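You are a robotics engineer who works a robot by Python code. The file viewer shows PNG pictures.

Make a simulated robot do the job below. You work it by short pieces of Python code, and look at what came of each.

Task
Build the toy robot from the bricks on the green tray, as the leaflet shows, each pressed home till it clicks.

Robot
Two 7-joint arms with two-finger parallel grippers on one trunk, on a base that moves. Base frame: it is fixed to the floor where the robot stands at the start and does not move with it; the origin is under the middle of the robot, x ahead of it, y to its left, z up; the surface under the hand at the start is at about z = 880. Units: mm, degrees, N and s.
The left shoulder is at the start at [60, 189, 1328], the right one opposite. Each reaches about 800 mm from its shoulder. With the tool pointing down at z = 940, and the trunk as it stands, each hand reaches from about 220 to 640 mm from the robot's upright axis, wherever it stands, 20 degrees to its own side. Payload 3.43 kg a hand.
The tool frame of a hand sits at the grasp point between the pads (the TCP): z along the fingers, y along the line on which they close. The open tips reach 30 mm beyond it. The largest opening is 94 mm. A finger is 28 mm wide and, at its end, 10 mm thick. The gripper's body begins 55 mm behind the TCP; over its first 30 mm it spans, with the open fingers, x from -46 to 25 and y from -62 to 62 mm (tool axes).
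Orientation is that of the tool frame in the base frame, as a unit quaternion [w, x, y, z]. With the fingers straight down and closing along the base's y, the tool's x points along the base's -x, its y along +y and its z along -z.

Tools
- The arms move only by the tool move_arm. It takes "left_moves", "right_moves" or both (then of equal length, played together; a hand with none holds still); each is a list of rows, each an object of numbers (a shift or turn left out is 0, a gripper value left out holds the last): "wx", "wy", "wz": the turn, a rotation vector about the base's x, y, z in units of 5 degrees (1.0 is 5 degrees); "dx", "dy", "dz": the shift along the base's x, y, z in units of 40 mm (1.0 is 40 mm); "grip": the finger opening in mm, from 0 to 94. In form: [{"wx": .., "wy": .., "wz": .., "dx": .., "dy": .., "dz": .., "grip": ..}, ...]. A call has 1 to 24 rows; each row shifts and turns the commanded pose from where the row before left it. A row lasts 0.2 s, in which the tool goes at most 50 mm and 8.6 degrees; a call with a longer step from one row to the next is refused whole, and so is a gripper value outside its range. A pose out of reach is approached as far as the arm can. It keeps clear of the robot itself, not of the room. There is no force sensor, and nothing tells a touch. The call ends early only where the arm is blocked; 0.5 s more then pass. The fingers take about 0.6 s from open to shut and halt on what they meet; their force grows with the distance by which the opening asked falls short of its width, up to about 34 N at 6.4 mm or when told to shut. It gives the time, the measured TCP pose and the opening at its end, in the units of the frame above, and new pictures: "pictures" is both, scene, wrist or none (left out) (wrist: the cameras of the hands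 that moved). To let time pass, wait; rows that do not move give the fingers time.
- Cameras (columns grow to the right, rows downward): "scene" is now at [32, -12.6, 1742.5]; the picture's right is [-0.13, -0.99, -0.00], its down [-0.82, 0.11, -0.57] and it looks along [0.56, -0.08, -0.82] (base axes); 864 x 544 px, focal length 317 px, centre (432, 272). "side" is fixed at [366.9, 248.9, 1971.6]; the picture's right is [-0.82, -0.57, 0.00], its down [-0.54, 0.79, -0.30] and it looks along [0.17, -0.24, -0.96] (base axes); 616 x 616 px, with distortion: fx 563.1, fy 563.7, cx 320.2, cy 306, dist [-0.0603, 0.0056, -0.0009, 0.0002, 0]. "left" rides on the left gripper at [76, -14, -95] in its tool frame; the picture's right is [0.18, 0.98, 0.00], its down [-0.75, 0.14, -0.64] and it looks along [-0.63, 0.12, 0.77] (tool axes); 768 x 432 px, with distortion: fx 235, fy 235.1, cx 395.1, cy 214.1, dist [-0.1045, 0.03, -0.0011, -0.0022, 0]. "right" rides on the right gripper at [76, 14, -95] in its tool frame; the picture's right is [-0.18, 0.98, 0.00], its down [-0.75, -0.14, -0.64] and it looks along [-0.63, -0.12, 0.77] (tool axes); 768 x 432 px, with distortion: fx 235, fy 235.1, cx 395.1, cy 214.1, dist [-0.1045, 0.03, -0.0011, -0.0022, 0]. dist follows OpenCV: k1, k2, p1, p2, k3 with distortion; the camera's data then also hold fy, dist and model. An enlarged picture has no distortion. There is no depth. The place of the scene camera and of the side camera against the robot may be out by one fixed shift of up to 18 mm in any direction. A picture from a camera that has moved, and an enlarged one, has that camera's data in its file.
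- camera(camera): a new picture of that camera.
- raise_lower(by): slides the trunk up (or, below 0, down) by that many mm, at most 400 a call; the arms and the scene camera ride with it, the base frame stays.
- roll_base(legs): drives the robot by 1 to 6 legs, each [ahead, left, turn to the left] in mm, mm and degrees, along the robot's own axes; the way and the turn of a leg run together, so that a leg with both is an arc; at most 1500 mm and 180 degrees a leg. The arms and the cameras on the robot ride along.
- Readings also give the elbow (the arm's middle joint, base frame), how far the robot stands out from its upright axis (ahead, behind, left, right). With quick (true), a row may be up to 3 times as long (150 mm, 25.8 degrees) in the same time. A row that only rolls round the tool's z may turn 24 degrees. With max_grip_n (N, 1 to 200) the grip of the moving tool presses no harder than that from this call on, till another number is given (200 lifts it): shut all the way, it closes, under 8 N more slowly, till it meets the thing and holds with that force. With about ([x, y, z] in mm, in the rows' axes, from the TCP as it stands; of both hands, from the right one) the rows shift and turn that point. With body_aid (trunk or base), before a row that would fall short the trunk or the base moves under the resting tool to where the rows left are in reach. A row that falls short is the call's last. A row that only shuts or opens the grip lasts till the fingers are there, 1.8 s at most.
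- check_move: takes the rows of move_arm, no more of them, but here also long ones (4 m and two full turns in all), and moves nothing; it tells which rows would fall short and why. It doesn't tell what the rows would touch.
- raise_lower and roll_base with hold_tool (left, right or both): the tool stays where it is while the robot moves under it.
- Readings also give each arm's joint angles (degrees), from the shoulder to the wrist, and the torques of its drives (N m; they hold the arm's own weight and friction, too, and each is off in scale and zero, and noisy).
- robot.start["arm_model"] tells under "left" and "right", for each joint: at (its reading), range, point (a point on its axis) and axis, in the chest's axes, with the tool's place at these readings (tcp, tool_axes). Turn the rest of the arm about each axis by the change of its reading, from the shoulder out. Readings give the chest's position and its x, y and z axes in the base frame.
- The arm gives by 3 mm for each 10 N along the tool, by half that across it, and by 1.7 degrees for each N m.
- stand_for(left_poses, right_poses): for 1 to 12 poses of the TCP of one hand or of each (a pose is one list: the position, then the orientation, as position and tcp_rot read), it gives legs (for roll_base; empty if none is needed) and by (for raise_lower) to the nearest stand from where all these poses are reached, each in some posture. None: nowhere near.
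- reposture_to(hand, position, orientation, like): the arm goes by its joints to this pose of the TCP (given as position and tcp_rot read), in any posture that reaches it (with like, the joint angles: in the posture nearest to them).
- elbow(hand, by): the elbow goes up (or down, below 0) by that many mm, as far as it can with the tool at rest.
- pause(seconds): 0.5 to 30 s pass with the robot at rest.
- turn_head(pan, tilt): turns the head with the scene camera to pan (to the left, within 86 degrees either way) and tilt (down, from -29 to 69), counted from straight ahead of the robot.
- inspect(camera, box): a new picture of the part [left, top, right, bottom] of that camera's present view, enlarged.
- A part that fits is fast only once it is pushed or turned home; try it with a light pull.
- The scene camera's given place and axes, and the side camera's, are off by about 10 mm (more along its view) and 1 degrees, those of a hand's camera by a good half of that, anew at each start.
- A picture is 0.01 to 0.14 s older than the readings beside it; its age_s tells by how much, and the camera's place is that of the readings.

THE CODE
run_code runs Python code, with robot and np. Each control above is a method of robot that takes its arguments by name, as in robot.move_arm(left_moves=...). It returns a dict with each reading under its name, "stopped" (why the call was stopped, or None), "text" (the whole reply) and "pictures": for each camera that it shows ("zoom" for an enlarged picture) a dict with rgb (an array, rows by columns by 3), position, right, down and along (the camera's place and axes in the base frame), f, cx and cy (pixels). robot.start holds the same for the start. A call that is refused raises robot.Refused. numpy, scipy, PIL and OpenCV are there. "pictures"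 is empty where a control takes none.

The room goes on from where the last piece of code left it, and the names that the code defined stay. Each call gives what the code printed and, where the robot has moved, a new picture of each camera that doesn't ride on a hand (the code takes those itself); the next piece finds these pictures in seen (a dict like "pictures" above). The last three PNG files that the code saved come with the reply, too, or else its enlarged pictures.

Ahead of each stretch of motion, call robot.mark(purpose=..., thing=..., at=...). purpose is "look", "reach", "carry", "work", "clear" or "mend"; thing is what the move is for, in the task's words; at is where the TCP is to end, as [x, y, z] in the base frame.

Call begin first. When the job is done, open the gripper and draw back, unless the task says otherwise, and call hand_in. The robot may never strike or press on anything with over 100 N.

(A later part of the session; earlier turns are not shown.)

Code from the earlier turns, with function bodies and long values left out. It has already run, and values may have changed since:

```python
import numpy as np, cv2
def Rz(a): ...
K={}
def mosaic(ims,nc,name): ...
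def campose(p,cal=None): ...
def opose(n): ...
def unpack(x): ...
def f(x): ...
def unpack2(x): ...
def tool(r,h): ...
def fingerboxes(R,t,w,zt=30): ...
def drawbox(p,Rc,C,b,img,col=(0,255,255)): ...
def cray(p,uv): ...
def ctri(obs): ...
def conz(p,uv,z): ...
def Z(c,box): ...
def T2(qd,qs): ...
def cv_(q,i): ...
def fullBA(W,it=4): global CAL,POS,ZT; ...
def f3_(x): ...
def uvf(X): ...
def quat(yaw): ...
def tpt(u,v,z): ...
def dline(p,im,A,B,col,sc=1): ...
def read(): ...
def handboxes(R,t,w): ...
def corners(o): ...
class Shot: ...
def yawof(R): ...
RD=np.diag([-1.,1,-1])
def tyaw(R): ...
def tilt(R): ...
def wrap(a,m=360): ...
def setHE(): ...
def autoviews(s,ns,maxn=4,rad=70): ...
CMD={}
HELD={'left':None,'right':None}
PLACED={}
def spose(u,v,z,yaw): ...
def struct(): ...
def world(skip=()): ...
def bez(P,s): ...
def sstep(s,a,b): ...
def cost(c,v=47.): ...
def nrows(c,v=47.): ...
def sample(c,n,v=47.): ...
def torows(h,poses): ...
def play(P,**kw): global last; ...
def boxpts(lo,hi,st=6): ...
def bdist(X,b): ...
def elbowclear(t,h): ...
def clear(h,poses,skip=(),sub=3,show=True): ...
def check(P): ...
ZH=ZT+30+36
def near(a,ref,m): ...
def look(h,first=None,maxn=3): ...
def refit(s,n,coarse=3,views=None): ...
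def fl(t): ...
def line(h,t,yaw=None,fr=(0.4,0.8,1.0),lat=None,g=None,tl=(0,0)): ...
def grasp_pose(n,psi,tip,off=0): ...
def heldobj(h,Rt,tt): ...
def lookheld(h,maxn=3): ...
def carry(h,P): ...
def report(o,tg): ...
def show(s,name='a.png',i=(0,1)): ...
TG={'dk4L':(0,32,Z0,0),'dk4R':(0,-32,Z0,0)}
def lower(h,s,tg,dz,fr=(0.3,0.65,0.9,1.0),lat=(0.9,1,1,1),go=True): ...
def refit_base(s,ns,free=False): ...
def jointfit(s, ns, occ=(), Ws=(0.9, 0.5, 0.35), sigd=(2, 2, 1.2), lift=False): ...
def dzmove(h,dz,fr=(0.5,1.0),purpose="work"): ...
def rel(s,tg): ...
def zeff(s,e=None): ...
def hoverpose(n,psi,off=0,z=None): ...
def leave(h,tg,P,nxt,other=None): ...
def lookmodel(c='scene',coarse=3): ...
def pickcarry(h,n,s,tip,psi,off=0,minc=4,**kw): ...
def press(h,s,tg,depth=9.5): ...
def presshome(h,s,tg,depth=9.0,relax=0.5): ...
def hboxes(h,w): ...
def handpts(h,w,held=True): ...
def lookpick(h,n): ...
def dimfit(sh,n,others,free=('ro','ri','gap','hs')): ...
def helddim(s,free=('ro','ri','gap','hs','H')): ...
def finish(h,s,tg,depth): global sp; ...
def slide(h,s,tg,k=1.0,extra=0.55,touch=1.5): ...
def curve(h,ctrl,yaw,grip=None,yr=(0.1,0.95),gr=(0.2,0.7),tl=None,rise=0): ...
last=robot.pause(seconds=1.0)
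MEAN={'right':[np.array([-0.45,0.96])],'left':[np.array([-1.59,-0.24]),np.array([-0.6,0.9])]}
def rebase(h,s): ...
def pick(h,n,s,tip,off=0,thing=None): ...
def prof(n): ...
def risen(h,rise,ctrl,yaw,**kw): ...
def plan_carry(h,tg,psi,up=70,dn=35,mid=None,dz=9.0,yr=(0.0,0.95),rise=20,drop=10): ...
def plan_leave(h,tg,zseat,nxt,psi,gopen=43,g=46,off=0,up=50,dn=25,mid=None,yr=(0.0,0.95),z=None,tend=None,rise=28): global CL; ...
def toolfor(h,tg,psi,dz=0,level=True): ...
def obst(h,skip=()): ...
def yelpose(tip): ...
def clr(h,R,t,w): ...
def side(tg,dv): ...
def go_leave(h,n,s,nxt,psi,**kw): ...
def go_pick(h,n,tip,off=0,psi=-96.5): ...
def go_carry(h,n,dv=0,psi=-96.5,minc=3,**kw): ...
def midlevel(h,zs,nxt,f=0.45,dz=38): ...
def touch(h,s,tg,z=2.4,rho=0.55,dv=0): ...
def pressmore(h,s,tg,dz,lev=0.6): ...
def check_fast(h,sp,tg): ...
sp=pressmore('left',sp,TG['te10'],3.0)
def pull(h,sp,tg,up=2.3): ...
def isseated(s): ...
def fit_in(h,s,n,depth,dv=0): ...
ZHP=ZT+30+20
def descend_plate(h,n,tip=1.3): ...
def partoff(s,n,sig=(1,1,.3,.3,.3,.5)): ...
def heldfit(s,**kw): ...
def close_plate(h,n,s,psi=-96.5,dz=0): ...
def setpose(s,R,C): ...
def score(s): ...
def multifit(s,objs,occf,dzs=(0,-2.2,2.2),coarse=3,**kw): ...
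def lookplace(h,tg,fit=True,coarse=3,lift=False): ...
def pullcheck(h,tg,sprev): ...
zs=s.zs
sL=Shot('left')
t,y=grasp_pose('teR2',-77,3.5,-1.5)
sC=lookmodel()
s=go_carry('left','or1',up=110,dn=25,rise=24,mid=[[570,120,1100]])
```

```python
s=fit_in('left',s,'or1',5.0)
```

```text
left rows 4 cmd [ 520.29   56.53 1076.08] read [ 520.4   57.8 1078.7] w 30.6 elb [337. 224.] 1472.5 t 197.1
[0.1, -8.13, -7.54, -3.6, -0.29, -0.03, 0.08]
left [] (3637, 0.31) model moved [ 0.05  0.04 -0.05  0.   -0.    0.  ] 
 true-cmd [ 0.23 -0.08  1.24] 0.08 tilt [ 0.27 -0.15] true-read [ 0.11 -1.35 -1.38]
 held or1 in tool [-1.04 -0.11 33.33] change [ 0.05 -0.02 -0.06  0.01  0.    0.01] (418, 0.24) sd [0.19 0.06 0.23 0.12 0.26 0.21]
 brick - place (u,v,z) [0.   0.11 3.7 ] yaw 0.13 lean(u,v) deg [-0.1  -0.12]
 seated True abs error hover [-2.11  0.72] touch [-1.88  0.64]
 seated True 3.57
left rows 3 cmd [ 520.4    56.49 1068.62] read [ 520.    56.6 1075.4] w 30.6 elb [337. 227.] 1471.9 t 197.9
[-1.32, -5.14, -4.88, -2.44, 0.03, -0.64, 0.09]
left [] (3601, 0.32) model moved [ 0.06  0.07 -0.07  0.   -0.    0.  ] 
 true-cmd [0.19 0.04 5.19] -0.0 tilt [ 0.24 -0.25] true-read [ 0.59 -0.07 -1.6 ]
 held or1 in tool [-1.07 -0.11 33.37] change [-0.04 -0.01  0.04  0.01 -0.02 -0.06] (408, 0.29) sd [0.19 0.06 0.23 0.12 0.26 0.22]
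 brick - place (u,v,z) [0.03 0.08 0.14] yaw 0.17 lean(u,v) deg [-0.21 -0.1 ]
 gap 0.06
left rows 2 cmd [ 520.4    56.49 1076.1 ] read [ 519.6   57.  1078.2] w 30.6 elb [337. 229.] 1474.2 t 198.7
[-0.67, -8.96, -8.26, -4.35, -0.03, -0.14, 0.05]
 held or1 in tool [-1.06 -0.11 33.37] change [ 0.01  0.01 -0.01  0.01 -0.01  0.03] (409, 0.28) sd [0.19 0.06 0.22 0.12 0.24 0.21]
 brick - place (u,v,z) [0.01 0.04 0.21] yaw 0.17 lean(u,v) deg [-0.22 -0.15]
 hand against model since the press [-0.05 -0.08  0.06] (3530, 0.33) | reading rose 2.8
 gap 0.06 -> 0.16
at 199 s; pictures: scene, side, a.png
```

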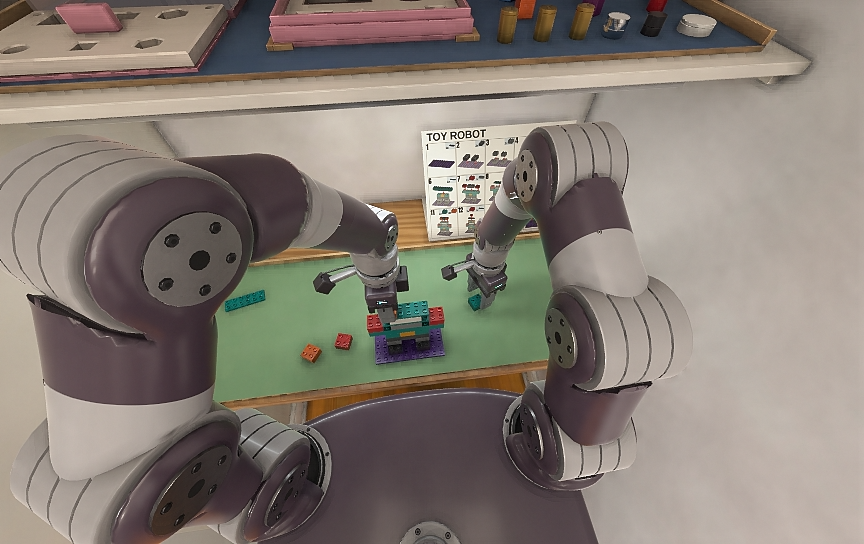

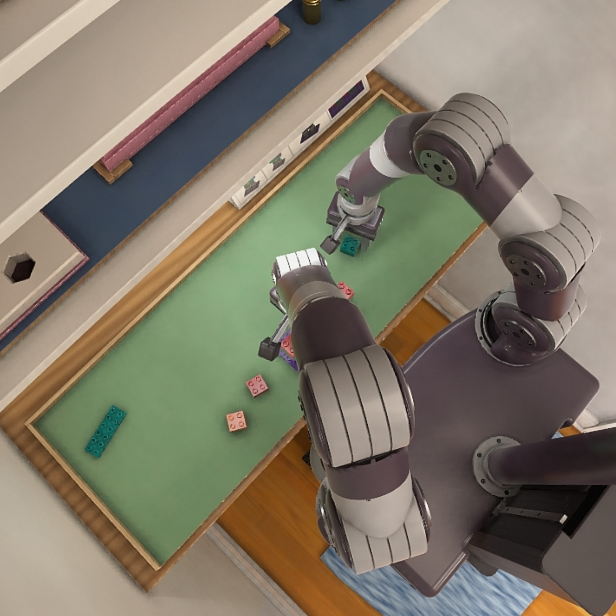

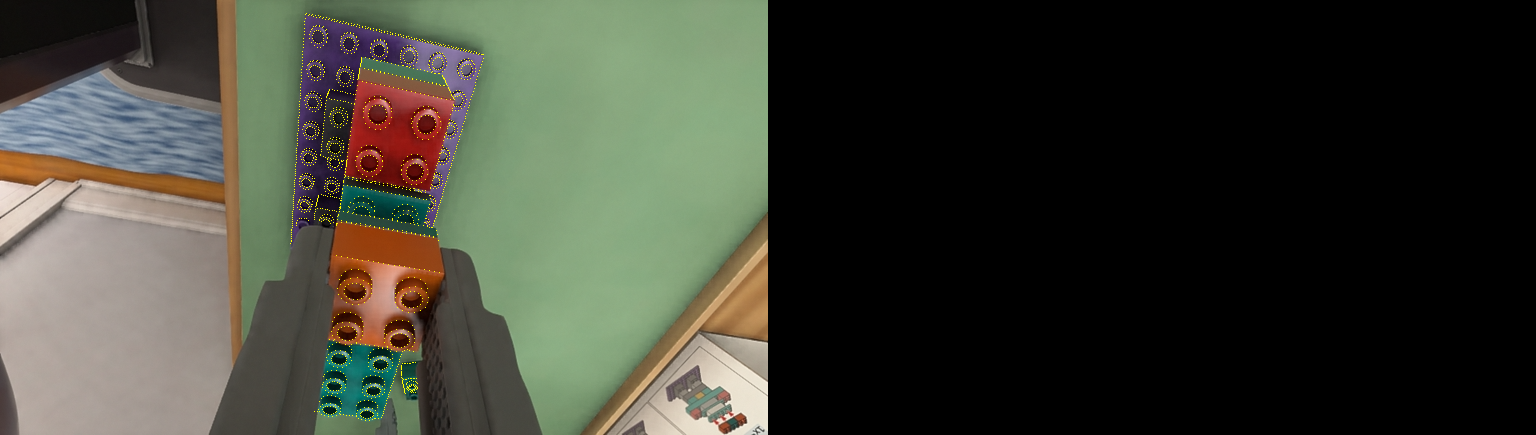

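```python
s.zs-=0.8
go_leave('left','or1',s,'or2',-129,up=42,dn=45,rise=30,off=-1.5,mid=midlevel('left',s.zs,'or2',0.8,30))
sC=lookmodel()
s=go_pick('right','teR2',4.0,-1.8)
s=go_carry('right','teR2',dv=-3.0,rise=60,up=185,dn=22,minc=1)
```

```text
left 11 rows; clearance [('or1', (5.3, 0)), ('tpR', (5.4, 0)), ('wh', (9.1, 0)), ('or2', (14.7, 10)), ('tpM', (27.0, 0))] elbow 73
left rows 2 cmd [ 520.4    56.49 1073.  ] read [ 521.1   56.  1073.9] w 42.8 elb [340. 227.] 1474.7 t 199.4
left rows 11 cmd [542.11 248.5  952.79] read [543.2 247.8 955.3] w 46.2 elb [423. 311.] 1420.8 t 202.2
scene ['redL2'] (6662, 0.31) model moved [ 0.16  1.21  0.15  0.   -0.    0.  ]
right ['teR2'] (264, 0.45) e [ 0.08 -0.    0.02 -0.46  0.58  0.53] 
  true-cmd [-1.87 -0.59  0.18] -0.03 tilt [0.05 0.03] | true-read [ 0.67  0.16 -1.93] -0.03 tiltread [ 0.09 -0.07]
  teR2 shift [-0.    0.   -0.08] (264, 0.47)
right 3 rows; clearance [('teR2', (6.7, 1)), ('redR', (21.8, 1)), ('te10', (24.9, 2)), ('tpR', (42.8, 0)), ('tpM', (43.0, 1))] elbow 30
right rows 5 cmd [ 569.4  -167.05  920.79] read [ 572.  -165.8  921.4] w 30.7 elb [471. -87.] 1373.0 t 204.8
right [] None true-cmd [0.83 0.73 1.09] 0.15 tilt [0.07 0.22]
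 held teR2 in tool [ 1.43 -0.05 33.59] change [-0.32 -0.05 -0.41 -0.   -0.25  0.  ] (231, 0.34) sd [0.17 0.05 0.24 0.12 0.24 0.2 ]
 brick at [ 569.74 -164.9   888.29] -167.41893197373196 tilt [-0.2   0.16]
right 14 rows; clearance [('or1', (3.7, 13)), ('tpR', (5.1, 13)), ('wh', (11.5, 13)), ('redR', (21.8, 0)), ('te10', (26.4, 0))] elbow 34
right rows 14 cmd [ 513.94   20.17 1082.87] read [ 516.9   22.2 1085.4] w 30.7 elb [340. -27.] 1465.8 t 207.9
right [] (3115, 0.42) model moved [ 0.05  0.03 -0.06  0.   -0.    0.  ] 
 true-cmd [3.03 1.76 0.2 ] 0.22 tilt [ 0.07 -0.29] true-read [ 0.07 -0.27 -2.33]
 held teR2 in tool [ 1.55 -0.05 33.42] change [ 0.16 -0.   -0.17 -0.01 -0.21  0.02] (425, 0.29) sd [0.23 0.06 0.27 0.12 0.34 0.22]
 brick - place (u,v,z) [ 1.18 -1.42  9.38] yaw 0.27 lean(u,v) deg [-0.28  0.38]
at 208 s; pictures: scene, side, a.png
```

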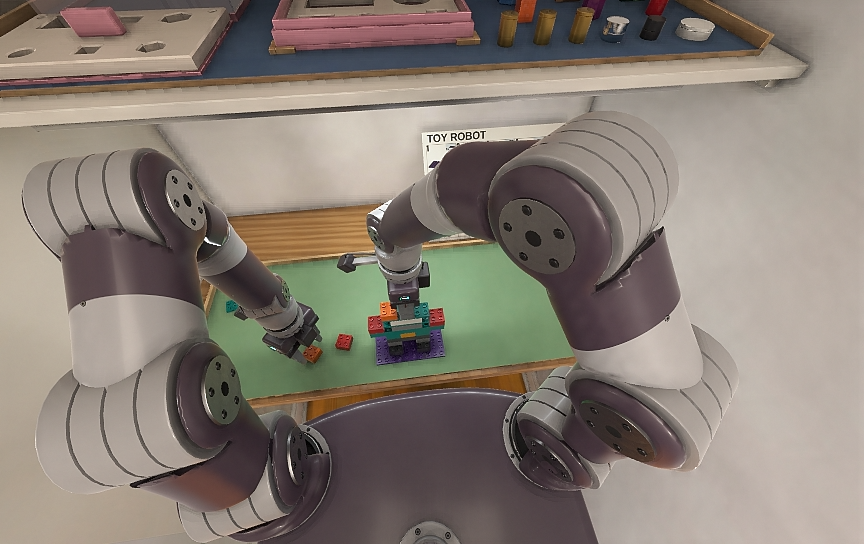

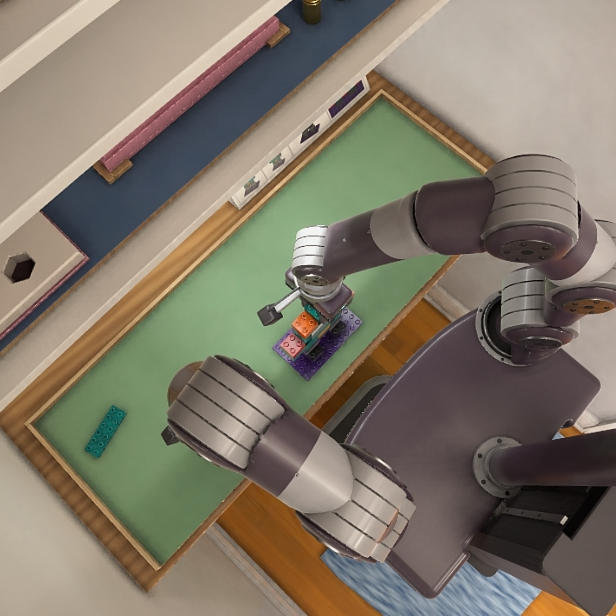

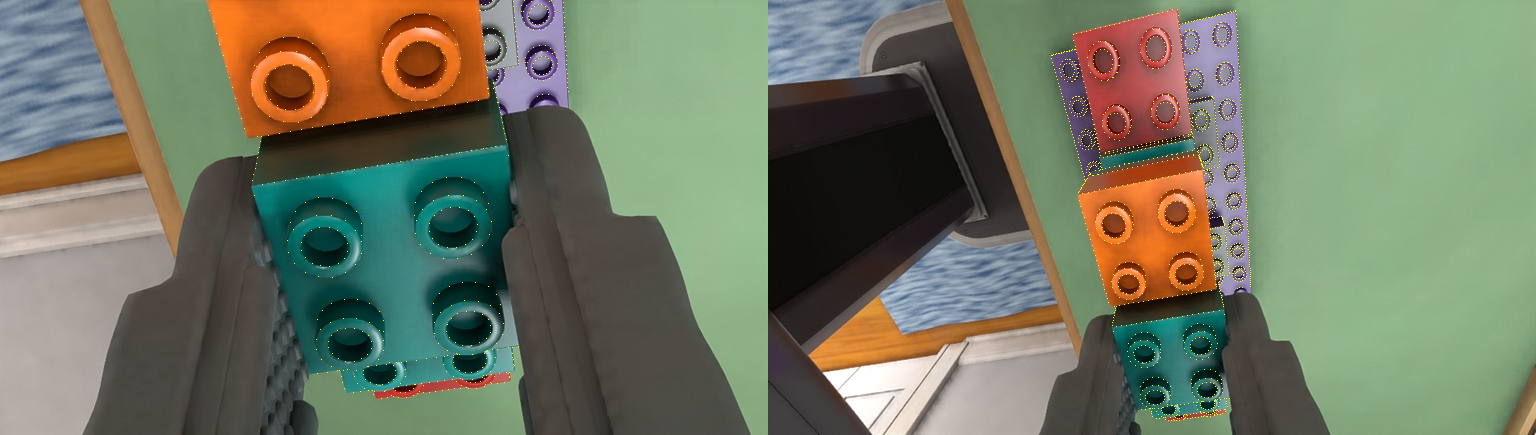

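```python
MEAN['right']=[m for m in MEAN['right'][-3:]]
s=fit_in('right',s,'teR2',5.5,dv=0.1)
```

```text
right rows 4 cmd [ 516.69   24.   1076.09] read [ 516.6   22.2 1077.5] w 30.7 elb [346. -27.] 1465.5 t 209.0
[-0.22, -6.49, -6.26, -3.35, 0.1, 0.15, 0.05]
right [] (3077, 0.42) model moved [-0.01 -0.03 -0.08 -0.    0.   -0.  ] 
 true-cmd [-0.81 -0.79  0.66] -0.29 tilt [ 0.08 -0.28] true-read [-0.72  1.01 -0.75]
 held teR2 in tool [ 1.67 -0.01 33.26] change [ 0.12  0.04 -0.16 -0.01 -0.01 -0.03] (399, 0.23) sd [0.25 0.06 0.29 0.12 0.35 0.22]
 brick - place (u,v,z) [-0.03 -0.15  3.22] yaw -0.12 lean(u,v) deg [-0.27  0.38]
 seated True abs error hover [-0.2   1.56] touch [-1.01  0.78]
 seated True 3.44
right rows 3 cmd [ 516.28   23.61 1068.04] read [ 515.    23.3 1075.3] w 30.7 elb [341. -25.] 1466.5 t 209.8
[-1.07, -2.67, -2.74, -1.11, 0.41, 0.12, 0.04]
right [] (3072, 0.44) model moved [-0.05  0.01 -0.01  0.    0.   -0.  ] 
 true-cmd [-0.31 -0.47  5.36] -0.24 tilt [ 0.26 -0.03] true-read [ 0.97 -0.16 -1.9 ]
 held teR2 in tool [ 1.71 -0.01 33.23] change [ 0.04  0.   -0.04 -0.01  0.07 -0.  ] (392, 0.26) sd [0.26 0.06 0.3  0.12 0.37 0.22]
 brick - place (u,v,z) [-0.04 -0.09 -0.09] yaw -0.07 lean(u,v) deg [-0.    0.16]
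 gap 0.03
right rows 2 cmd [ 516.28   23.61 1075.7 ] read [ 514.4   23.8 1076.2] w 30.7 elb [347. -25.] 1465.2 t 210.5
[-0.11, -8.57, -8.19, -4.43, 0.07, 0.11, 0.07]
 held teR2 in tool [ 1.74 -0.02 33.24] change [ 0.02 -0.01  0.01 -0.01  0.05  0.  ] (393, 0.29) sd [0.23 0.06 0.27 0.12 0.31 0.21]
 brick - place (u,v,z) [-0.02 -0.04 -0.01] yaw -0.05 lean(u,v) deg [0.03 0.13]
 hand against model since the press [0.06 0.02 0.09] (3070, 0.44) | reading rose 0.9
 gap 0.03 -> 0.05
at 211 s; pictures: scene, side, a.png
```

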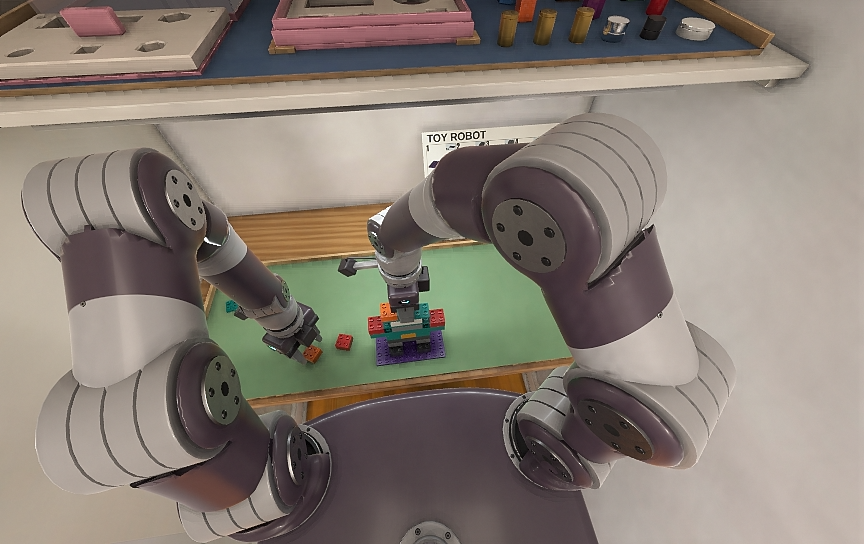

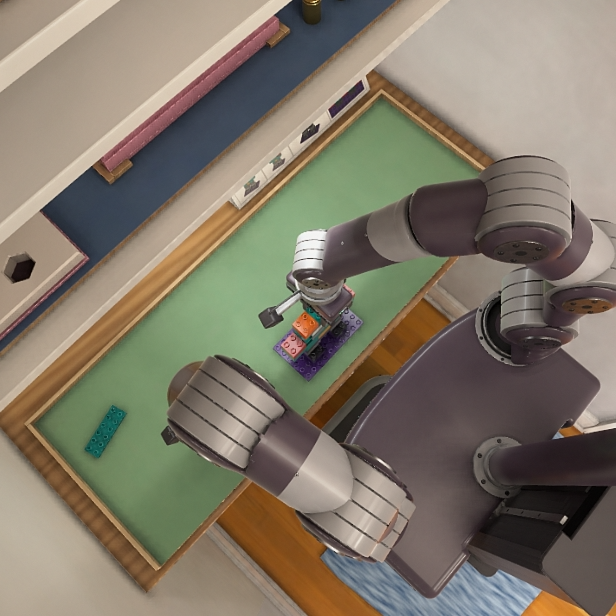

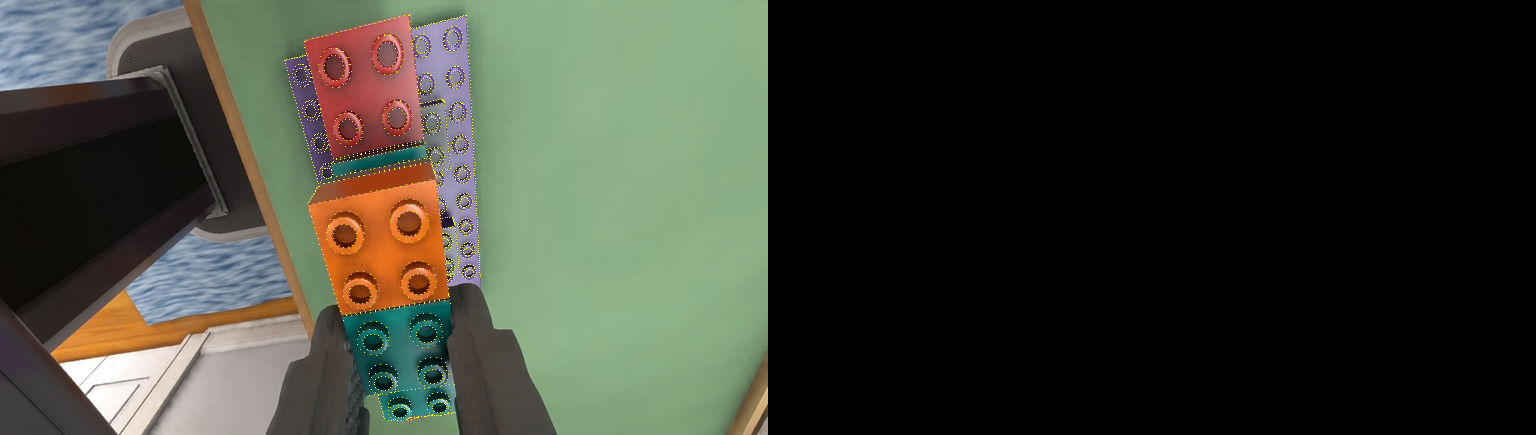

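```python
s.zs-=0.8
go_leave('right','teR2',s,None,-90,up=42,dn=0,rise=30,g=60,tend=tpt(480,-200,1112))
sC=lookmodel()
s=go_pick('left','or2',4.0,-1.8)
P=plan_carry('left',side(TG['or2'],-3.2),-96.5,rise=40,up=230,dn=22,drop=22,mid=[[525,70,1150]]); print([fl(p[1]) for p in P]); check({'left':P});
```

```text
right 12 rows; clearance [('tpR', (5.2, 0)), ('teR2', (5.2, 1)), ('or1', (6.2, 0)), ('wh', (8.5, 0)), ('tpM', (26.5, 0))] elbow 83
right rows 2 cmd [ 516.28   23.61 1072.6 ] read [ 516.    24.  1072.8] w 42.6 elb [346. -23.] 1461.9 t 211.4
right rows 12 cmd [ 447.03 -265.64 1112.  ] read [ 444.8 -267.  1114.1] w 60.1 elb [ 283. -112.] 1491.0 t 214.0
scene ['redL2'] (6712, 0.33) model moved [-0.6   0.21  0.06  0.   -0.    0.  ]
left ['or2'] (260, 0.44) e [ 0.09  0.19 -0.02 -2.6   0.65  1.08] 
  true-cmd [ 0.65 -0.87  1.  ] 0.07 tilt [-0.03  0.13] | true-read [-0.44  0.13 -1.61] -0.13 tiltread [-0.05 -0.15]
  or2 shift [ 0.01 -0.    0.08] (260, 0.46)
left 3 rows; clearance [('or2', (6.9, 1)), ('redL2', (23.5, 2)), ('rimN', (36.2, 2)), ('redL1', (89.2, 2)), ('te10', (89.5, 1))] elbow 43
left rows 5 cmd [541.93 248.27 920.79] read [541.9 248.  921.6] w 30.6 elb [450. 316.] 1395.5 t 215.5
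left [] None true-cmd [ 2.16 -1.79  0.52] -0.01 tilt [0.01 0.06]
 held or2 in tool [ 1.35 -0.11 33.1 ] change [-0.48 -0.12 -0.9  -0.01 -0.    0.14] (223, 0.4) sd [0.18 0.06 0.23 0.12 0.25 0.21]
 brick at [544.83 247.59 888.21] -129.59973531448108 tilt [0.04 0.02]
left 15 rows; clearance [('teR2', (3.8, 14)), ('tpR', (5.2, 14)), ('wh', (11.6, 14)), ('redL2', (25.6, 0)), ('or1', (28.6, 11))] elbow 49
[[541.9, 248.3, 928.8], [541.9, 248.3, 944.8], [541.9, 248.3, 960.8], [541.8, 247.1, 985.3], [540.9, 238.1, 1027.6], [538.9, 217.4, 1067.5], [535.5, 185.2, 1098.9], [531.1, 145.2, 1119.2], [526.1, 101.5, 1129.5], [520.7, 56.6, 1130.9], [515.2, 15.6, 1124.0], [511.9, -7.2, 1112.7], [511.2, -11.6, 1104.4], [511.2, -11.6, 1089.0], [511.2, -11.6, 1082.4]]
check: every row is in reach
at 216 s; pictures: scene, side, a.png
```

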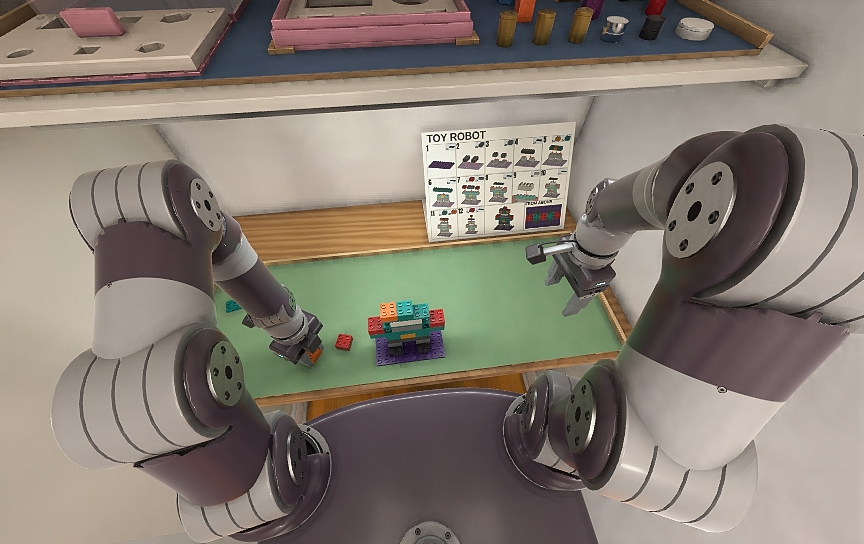

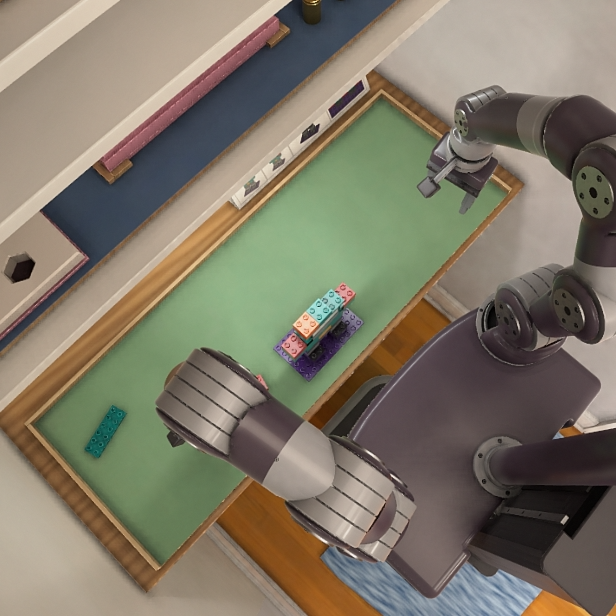

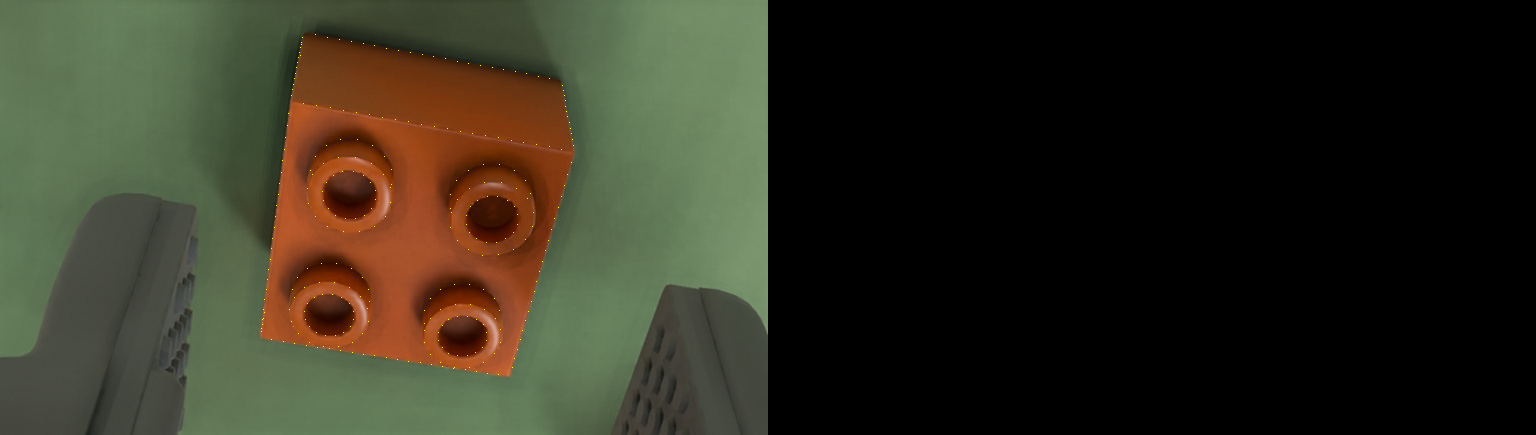

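```python
carry('left',P); s=lookplace('left',TG['or2']); show(s)
```

```text
left rows 15 cmd [ 511.22  -11.56 1082.38] read [ 509.5  -10.9 1084.3] w 30.6 elb [353. 193.] 1470.2 t 218.9
left [] (2018, 0.39) model moved [-0.02  0.02  0.01 -0.   -0.   -0.  ] 
 true-cmd [ 0.79 -0.13 -0.12] -0.15 tilt [0.06 0.27] true-read [ 2.52 -0.78 -2.05]
 held or2 in tool [ 1.3  -0.12 33.  ] change [-0.02 -0.01 -0.1   0.01 -0.16 -0.01] (330, 0.26) sd [0.24 0.07 0.26 0.12 0.34 0.23]
 brick - place (u,v,z) [ 1.09 -3.82  8.98] yaw -0.15 lean(u,v) deg [0.29 0.08]
at 219 s; pictures: scene, side, a.png
```

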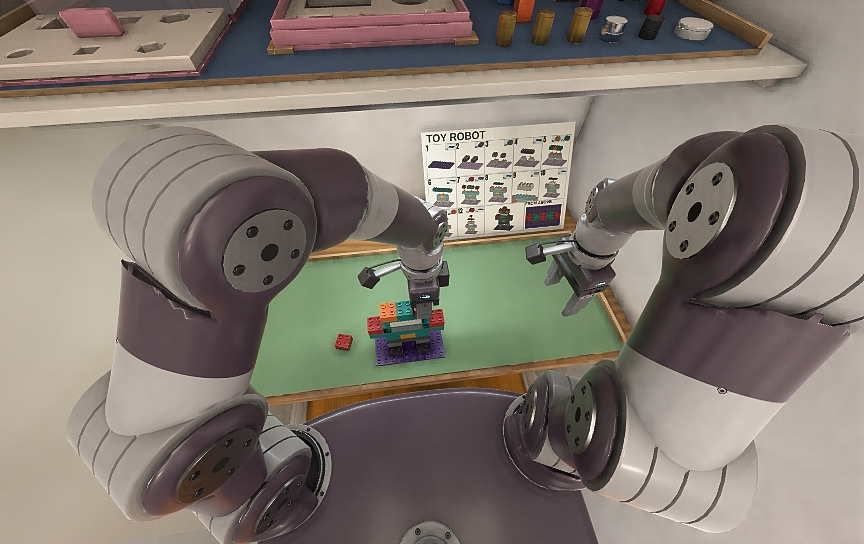

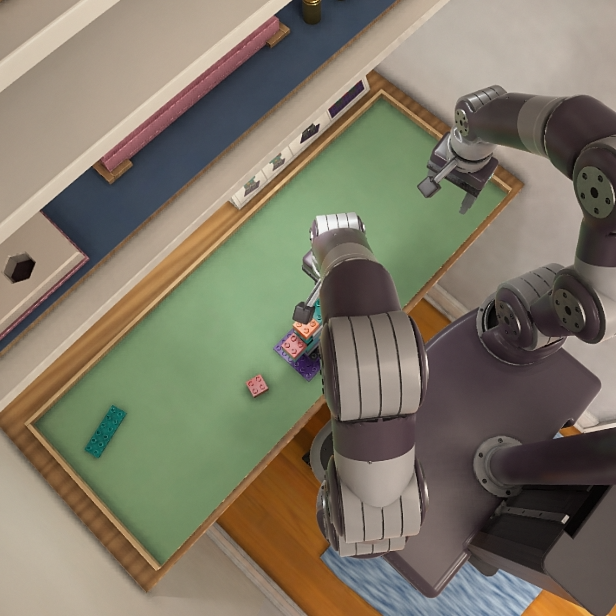

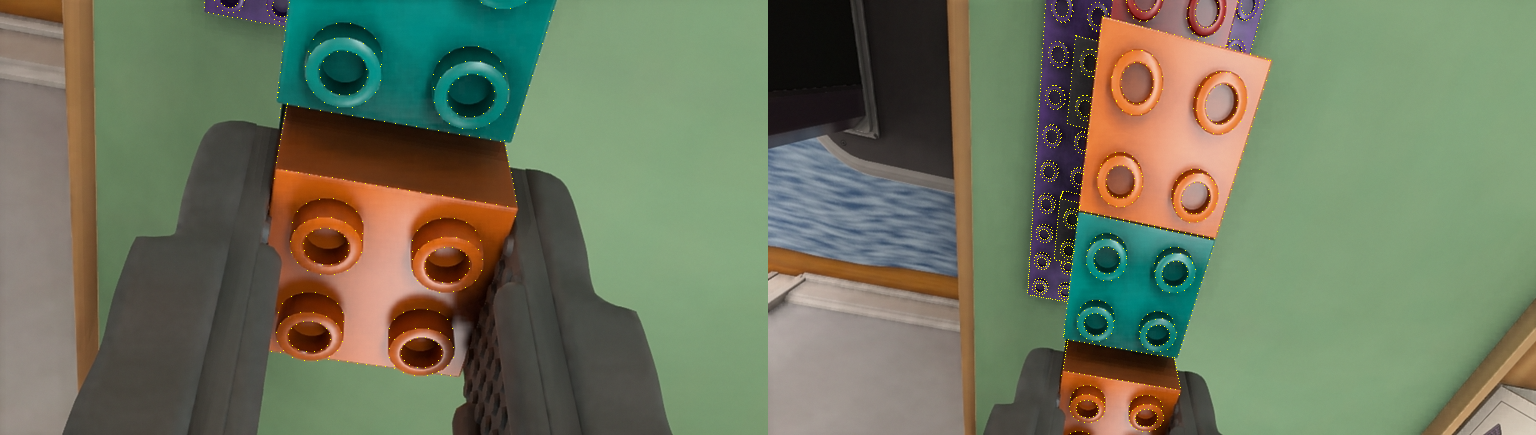

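```python
MEAN['left']=MEAN['left'][-3:]
s=fit_in('left',s,'or2',5.0,dv=0.3)
```

```text
left rows 4 cmd [ 512.01   -7.95 1075.67] read [ 510.2   -8.4 1077.4] w 30.6 elb [350. 195.] 1467.9 t 220.0
[-0.43, -8.83, -7.06, -3.07, -0.19, 0.27, 0.1]
left [] (2304, 0.4) model moved [ 0.    0.    0.05  0.    0.   -0.  ] 
 true-cmd [-0.7   0.25  0.93] 0.23 tilt [-0.07 -0.13] true-read [ 1.1  0.7 -0.8]
 held or2 in tool [ 1.37 -0.12 32.92] change [ 0.06 -0.   -0.07 -0.    0.02  0.01] (319, 0.24) sd [0.26 0.06 0.27 0.12 0.34 0.22]
 brick - place (u,v,z) [0.05 0.05 3.4 ] yaw 0.14 lean(u,v) deg [-0.14  0.14]
 seated True abs error hover [-0.66 -0.27] touch [-1.37 -0.02]
 seated True 3.35
left rows 3 cmd [ 511.66   -7.83 1068.2 ] read [ 509.1   -8.2 1075.3] w 30.6 elb [353. 194.] 1467.8 t 220.8
[-0.49, -4.75, -4.11, -1.59, -0.01, -0.06, 0.1]
left [] (2292, 0.4) model moved [ 0.01  0.01  0.03  0.    0.   -0.  ] 
 true-cmd [-0.38  0.12  5.16] 0.27 tilt [-0.06 -0.23] true-read [ 2.18  0.5  -1.94]
 held or2 in tool [ 1.42 -0.12 32.92] change [ 0.04 -0.   -0.01 -0.    0.08 -0.01] (327, 0.26) sd [0.27 0.06 0.28 0.12 0.34 0.22]
 brick - place (u,v,z) [0.05 0.1  0.17] yaw 0.15 lean(u,v) deg [-0.24  0.04]
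 gap 0.06
left rows 2 cmd [ 511.66   -7.83 1075.66] read [ 509.    -7.8 1076.3] w 30.6 elb [351. 193.] 1470.9 t 221.6
[-0.48, -10.15, -9.04, -4.69, -0.06, 0.05, 0.04]
 held or2 in tool [ 1.41 -0.12 32.93] change [-0.01  0.    0.02 -0.    0.02 -0.01] (396, 0.27) sd [0.23 0.06 0.25 0.12 0.29 0.2 ]
 brick - place (u,v,z) [0.05 0.06 0.15] yaw 0.16 lean(u,v) deg [-0.17 -0.02]
 hand against model since the press [ 0.02 -0.06 -0.01] (2280, 0.37) | reading rose 1.0
 gap 0.06 -> 0.08
at 222 s; pictures: scene, side, a.png
```

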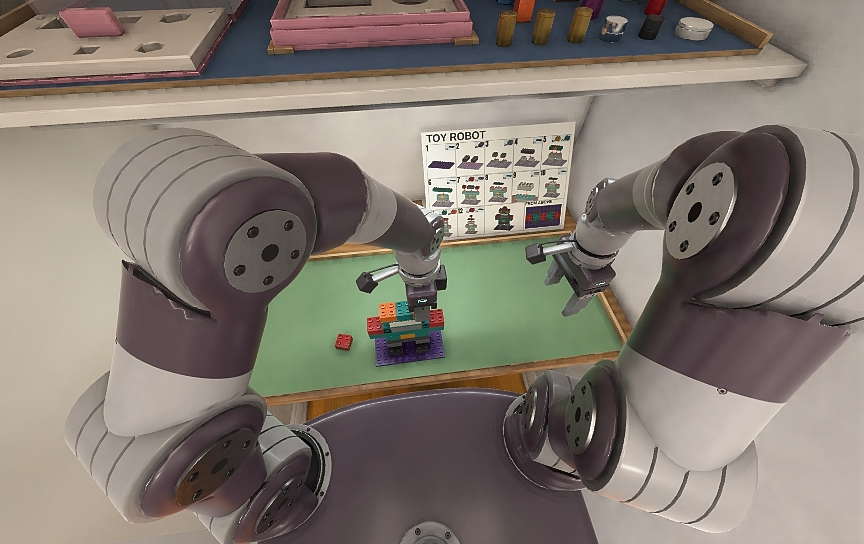

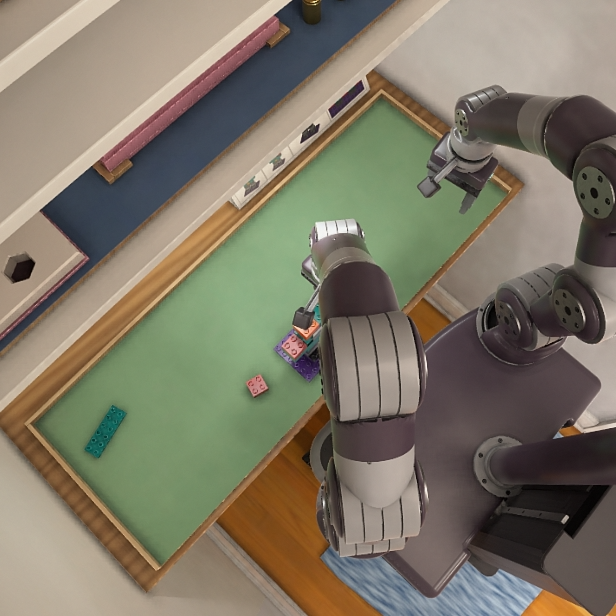

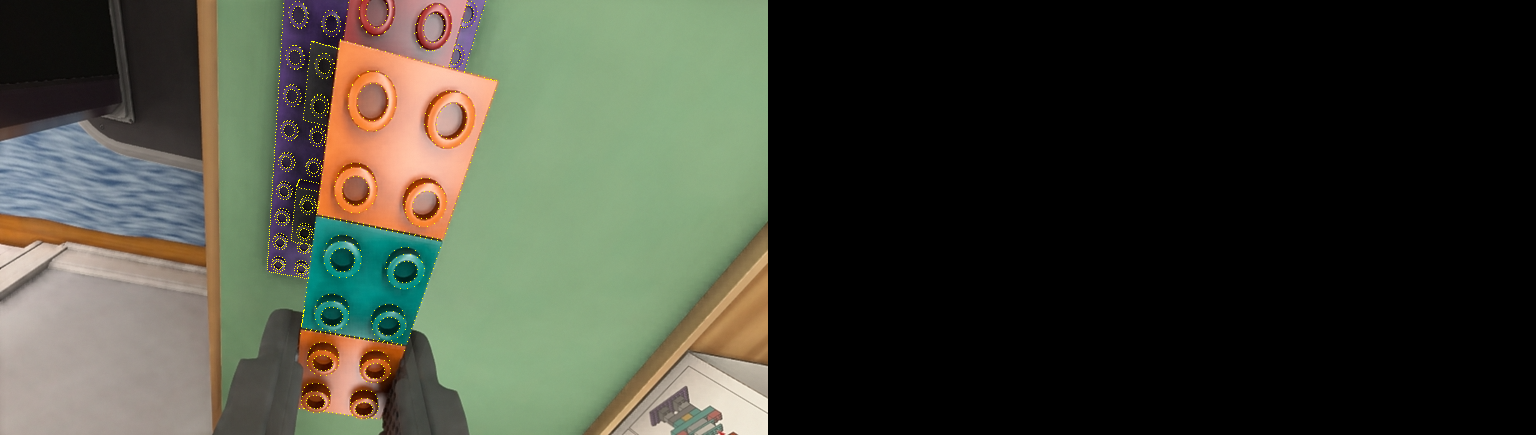

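```python
s.zs-=0.8
go_leave('left','or2',s,'tpL',-83,up=45,dn=35,rise=30,z=ZHP,mid=[[560,170,s.zs+40],[660,320,985]])
sC=lookmodel(); sC.o=None
for n in('or1','teR2','or2'): partoff(sC,n,sig=(1,1,.3,1,.5,.5))
s=descend_plate('left','tpL',1.4)
```

```text
left 16 rows; clearance [('or1', (2.9, 5)), ('or2', (5.1, 0)), ('tpR', (5.2, 0)), ('teR2', (6.1, 0)), ('wh', (8.6, 0))] elbow 44
Traceback (most recent call last):
  File "code97", line 3, in <module>
    go_leave('left','or2',s,'tpL',-83,up=45,dn=35,rise=30,z=ZHP,mid=[[560,170,s.zs+40],[660,320,985]])
    ~~~~~~~~^^^^^^^^^^^^^^^^^^^^^^^^^^^^^^^^^^^^^^^^^^^^^^^^^^^^^^^^^^^^^^^^^^^^^^^^^^^^^^^^^^^^^^^^^^
  File "code64", line 4, in go_leave
    P=plan_leave(h,TG[n],s.zs,nxt,psi,**kw); assert CL[0]>3 and CL[1]>15
                                                    ^^^^^^^^^^^^^^^^^^^^
AssertionError
at 222 s; pictures: none, as the robot has not moved
```

```python
go_leave('left','or2',s,'tpL',-83,up=50,dn=35,rise=34,z=ZHP,mid=[[555,170,s.zs+52],[660,320,985]])
sC=lookmodel(); sC.o=None
for n in('or1','teR2','or2'): partoff(sC,n,sig=(1,1,.3,1,.5,.5))
s=descend_plate('left','tpL',1.4)
```

```text
left 16 rows; clearance [('or2', (5.1, 0)), ('tpR', (5.2, 0)), ('teR2', (6.1, 0)), ('wh', (8.8, 0)), ('or1', (8.9, 5))] elbow 45
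left rows 2 cmd [ 511.66   -7.83 1072.56] read [ 509.9   -6.5 1075.4] w 42.6 elb [352. 192.] 1467.6 t 222.4
left rows 16 cmd [735.32 408.33 936.79] read [733.8 409.8 938.1] w 46.8 elb [492. 415.] 1332.7 t 226.6
scene ['redL2'] (6931, 0.34) model moved [-0.91 -0.46  0.01  0.   -0.    0.  ]
  or1 [-0.12 -0.02  0.01  0.08  0.06  0.1 ] (540, 0.28) sd [0.19 0.11 0.29]
  teR2 [-0.05  0.01 -0.01 -0.13  0.   -0.14] (570, 0.2) sd [0.2  0.08 0.29]
  or2 [-0.09 -0.09  0.01 -0.32 -0.01  0.  ] (355, 0.28) sd [0.21 0.09 0.29]
left ['tpL'] (682, 0.2) e [-0.    0.07 -0.03 -0.69 -0.5   0.98] 
  true-cmd [-1.48  2.26 -0.28] 0.26 tilt [-0.12 -0.12] | true-read [ 0.04  0.79 -1.59] -0.2 tiltread [-0.06 -0.41]
  tpL shift [0.   0.   0.01] (683, 0.21)
left 4 rows; clearance [('tpL', (6.9, 1)), ('wallL', (28.7, 0)), ('rimL', (62.8, 0)), ('rimF', (69.6, 3)), ('rimN', (201.8, 3))] elbow 57
left rows 4 cmd [735.32 408.33 918.19] read [734.7 407.9 920.4] w 46.8 elb [497. 415.] 1318.1 t 227.7
left ['tpL'] (680, 0.26) e [ 0.03  0.01  0.02 -0.69 -0.6   0.5 ] 
  true-cmd [ 0.69 -0.69  0.24] 0.24 tilt [-0.13 -0.12] | true-read [ 1.3  -0.26 -1.97] -0.21 tiltread [-0.06 -0.41]
  tpL shift [ 0.   -0.   -0.02] (680, 0.25)
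 tips above the tray 1.64
at 228 s; pictures: scene, side, a.png
```

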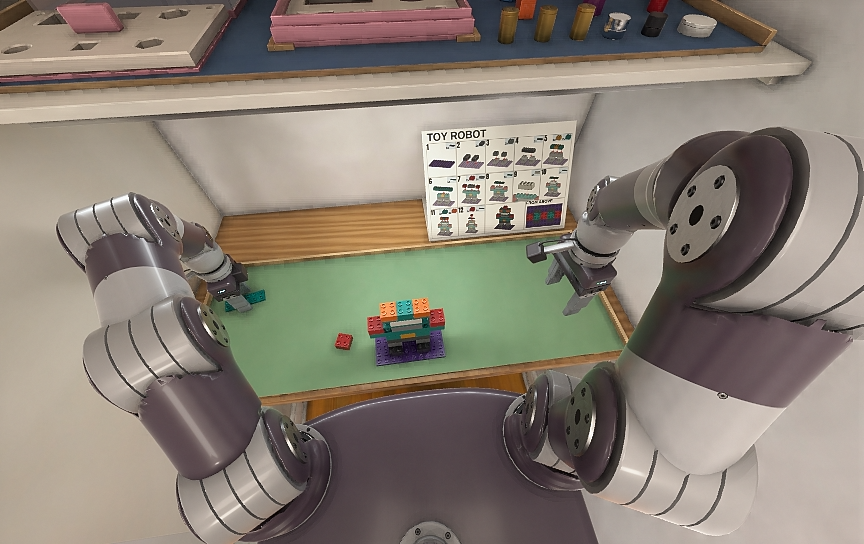

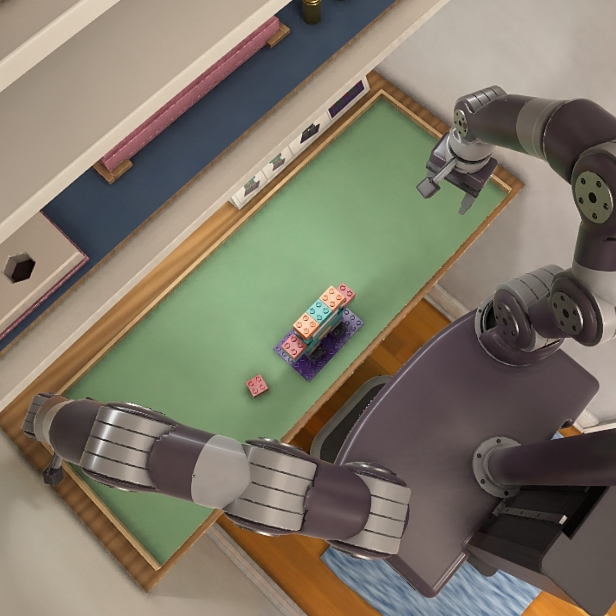

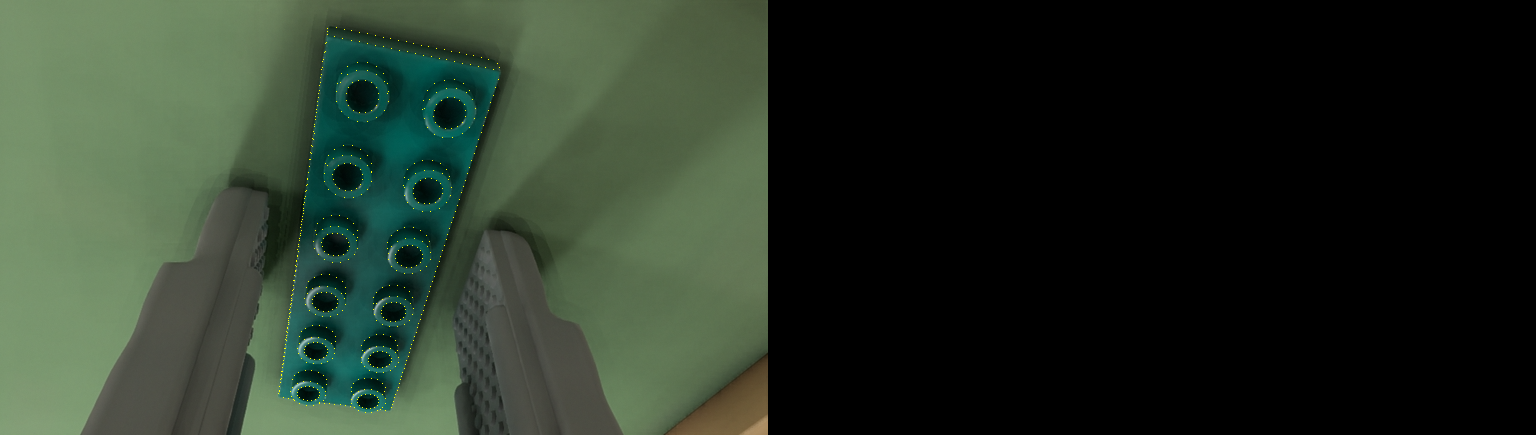

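```python
import inspect as _i
s=close_plate('left','tpL',s)
print(HELD['left'][2], CMD['left'][1], last['left_width'])
```

```text
left rows 1 cmd [736.   407.64 918.43] read [736.6 408.  918.9] w 30.8 elb [497. 413.] 1318.6 t 228.6
left [] None true-cmd [1.82 0.51 0.06] -0.26 tilt [-0.15 -0.03]
 held tpL in tool [ 0.78 -0.09 31.04] change [-0.06  0.55 -0.6   0.02  0.1  -0.18] (595, 0.27) sd [0.16 0.06 0.23 0.12 0.21 0.09]
 brick at [737.66 408.84 887.46] 96.41895373115715 tilt [0.08 0.02]
[ 0.78 -0.09 31.04] [736.   407.64 918.43] 30.8
at 229 s; pictures: scene, side, a.png
```

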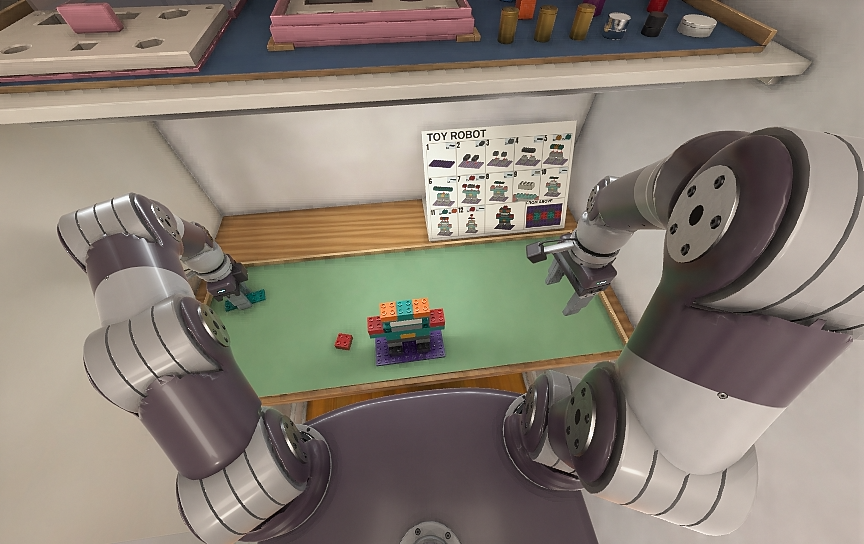

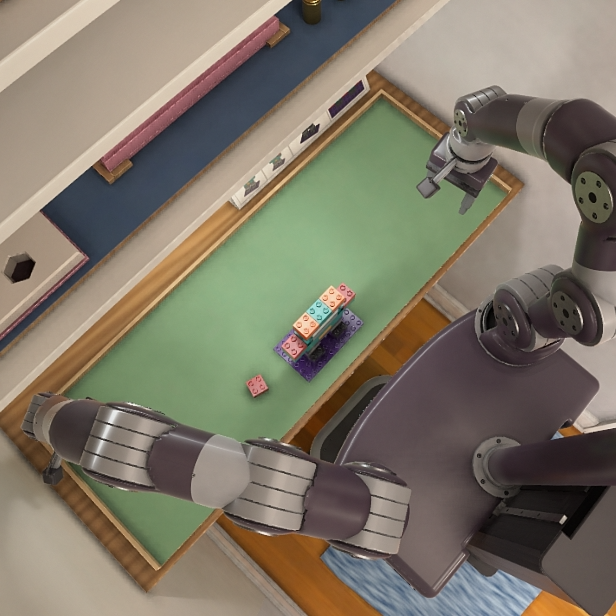

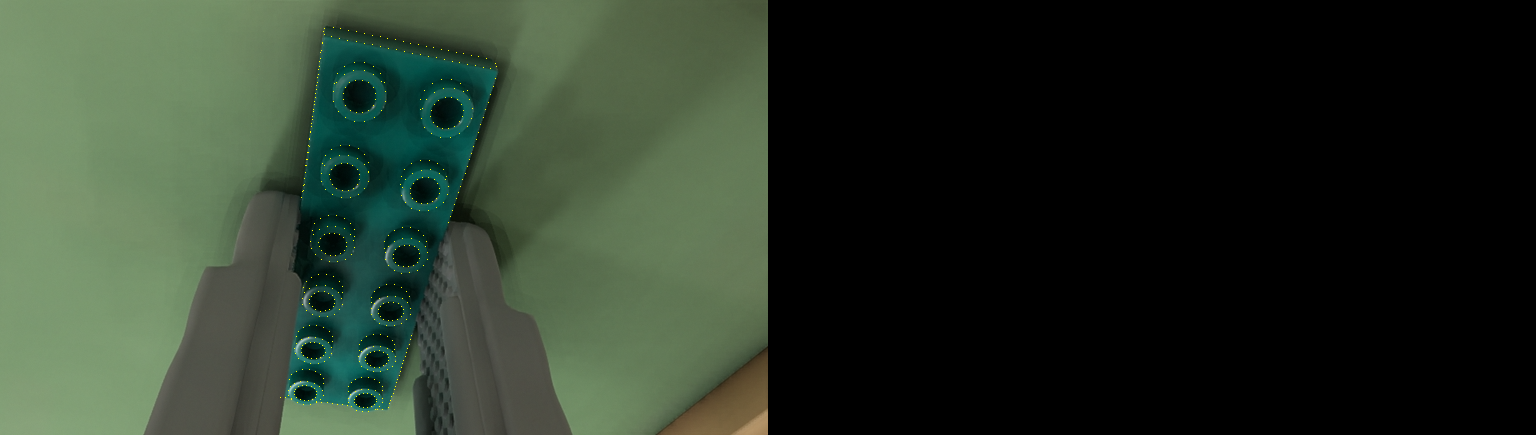

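```python
from PIL import Image
r=robot.inspect(camera='scene',box=[425,195,570,245]); im=r['pictures']['zoom']['rgb']; Image.fromarray(im).save('l1.png')
r=robot.inspect(camera='scene',box=[455,200,525,240]); im=r['pictures']['zoom']['rgb']; Image.fromarray(im).save('l2.png')
for kw in [dict(rise=24,up=130,dn=25,mid=[[570,130,1115]]),dict(rise=24,up=110,dn=25,mid=[[600,200,1105]]),dict(rise=24,up=150,dn=25,mid=[[560,140,1120]])]:
    P=plan_carry('left',side(TG['tpL'],0),-96.5,**kw); print(len(P), np.array([p[1] for p in P]).round(0).tolist())
    print(robot.check_move(left_moves=torows('left',P))['text'][:200])
```

```text
left 17 rows; clearance [('or2', (5.1, 16)), ('teR2', (5.2, 16)), ('or1', (5.4, 16)), ('tpR', (24.3, 16)), ('wallL', (30.7, 0))] elbow 36
17 [[736.0, 408.0, 926.0], [736.0, 408.0, 942.0], [733.0, 403.0, 966.0], [719.0, 379.0, 998.0], [700.0, 347.0, 1023.0], [679.0, 312.0, 1043.0], [658.0, 276.0, 1059.0], [637.0, 240.0, 1074.0], [615.0, 202.0, 1086.0], [594.0, 165.0, 1098.0], [572.0, 127.0, 1107.0], [550.0, 88.0, 1115.0], [530.0, 52.0, 1119.0], [518.0, 30.0, 1116.0], [515.0, 25.0, 1110.0], [515.0, 25.0, 1103.0], [515.0, 25.0, 1100.0]]
every row is in reach
left 17 rows; clearance [('or2', (5.1, 16)), ('teR2', (5.2, 16)), ('or1', (5.4, 16)), ('tpR', (24.3, 16)), ('wallL', (30.7, 0))] elbow 37
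17 [[736.0, 408.0, 926.0], [736.0, 408.0, 942.0], [732.0, 402.0, 965.0], [717.0, 378.0, 997.0], [697.0, 347.0, 1021.0], [677.0, 312.0, 1041.0], [655.0, 277.0, 1058.0], [634.0, 241.0, 1073.0], [612.0, 204.0, 1085.0], [591.0, 166.0, 1097.0], [570.0, 128.0, 1106.0], [549.0, 90.0, 1113.0], [530.0, 53.0, 1117.0], [518.0, 31.0, 1115.0], [515.0, 25.0, 1110.0], [515.0, 25.0, 1103.0], [515.0, 25.0, 1100.0]]
every row is in reach
left 17 rows; clearance [('or2', (5.1, 16)), ('teR2', (5.2, 16)), ('or1', (5.4, 16)), ('tpR', (24.3, 16)), ('wallL', (30.7, 0))] elbow 36
17 [[736.0, 408.0, 926.0], [736.0, 408.0, 942.0], [734.0, 404.0, 966.0], [720.0, 383.0, 1002.0], [701.0, 352.0, 1029.0], [679.0, 318.0, 1050.0], [657.0, 283.0, 1067.0], [635.0, 246.0, 1081.0], [613.0, 208.0, 1093.0], [591.0, 169.0, 1104.0], [569.0, 131.0, 1112.0], [547.0, 91.0, 1118.0], [528.0, 53.0, 1120.0], [517.0, 30.0, 1117.0], [515.0, 25.0, 1110.0], [515.0, 25.0, 1103.0], [515.0, 25.0, 1100.0]]
every row is in reach
at 229 s; pictures: scene, side, l1.png, l2.png
```

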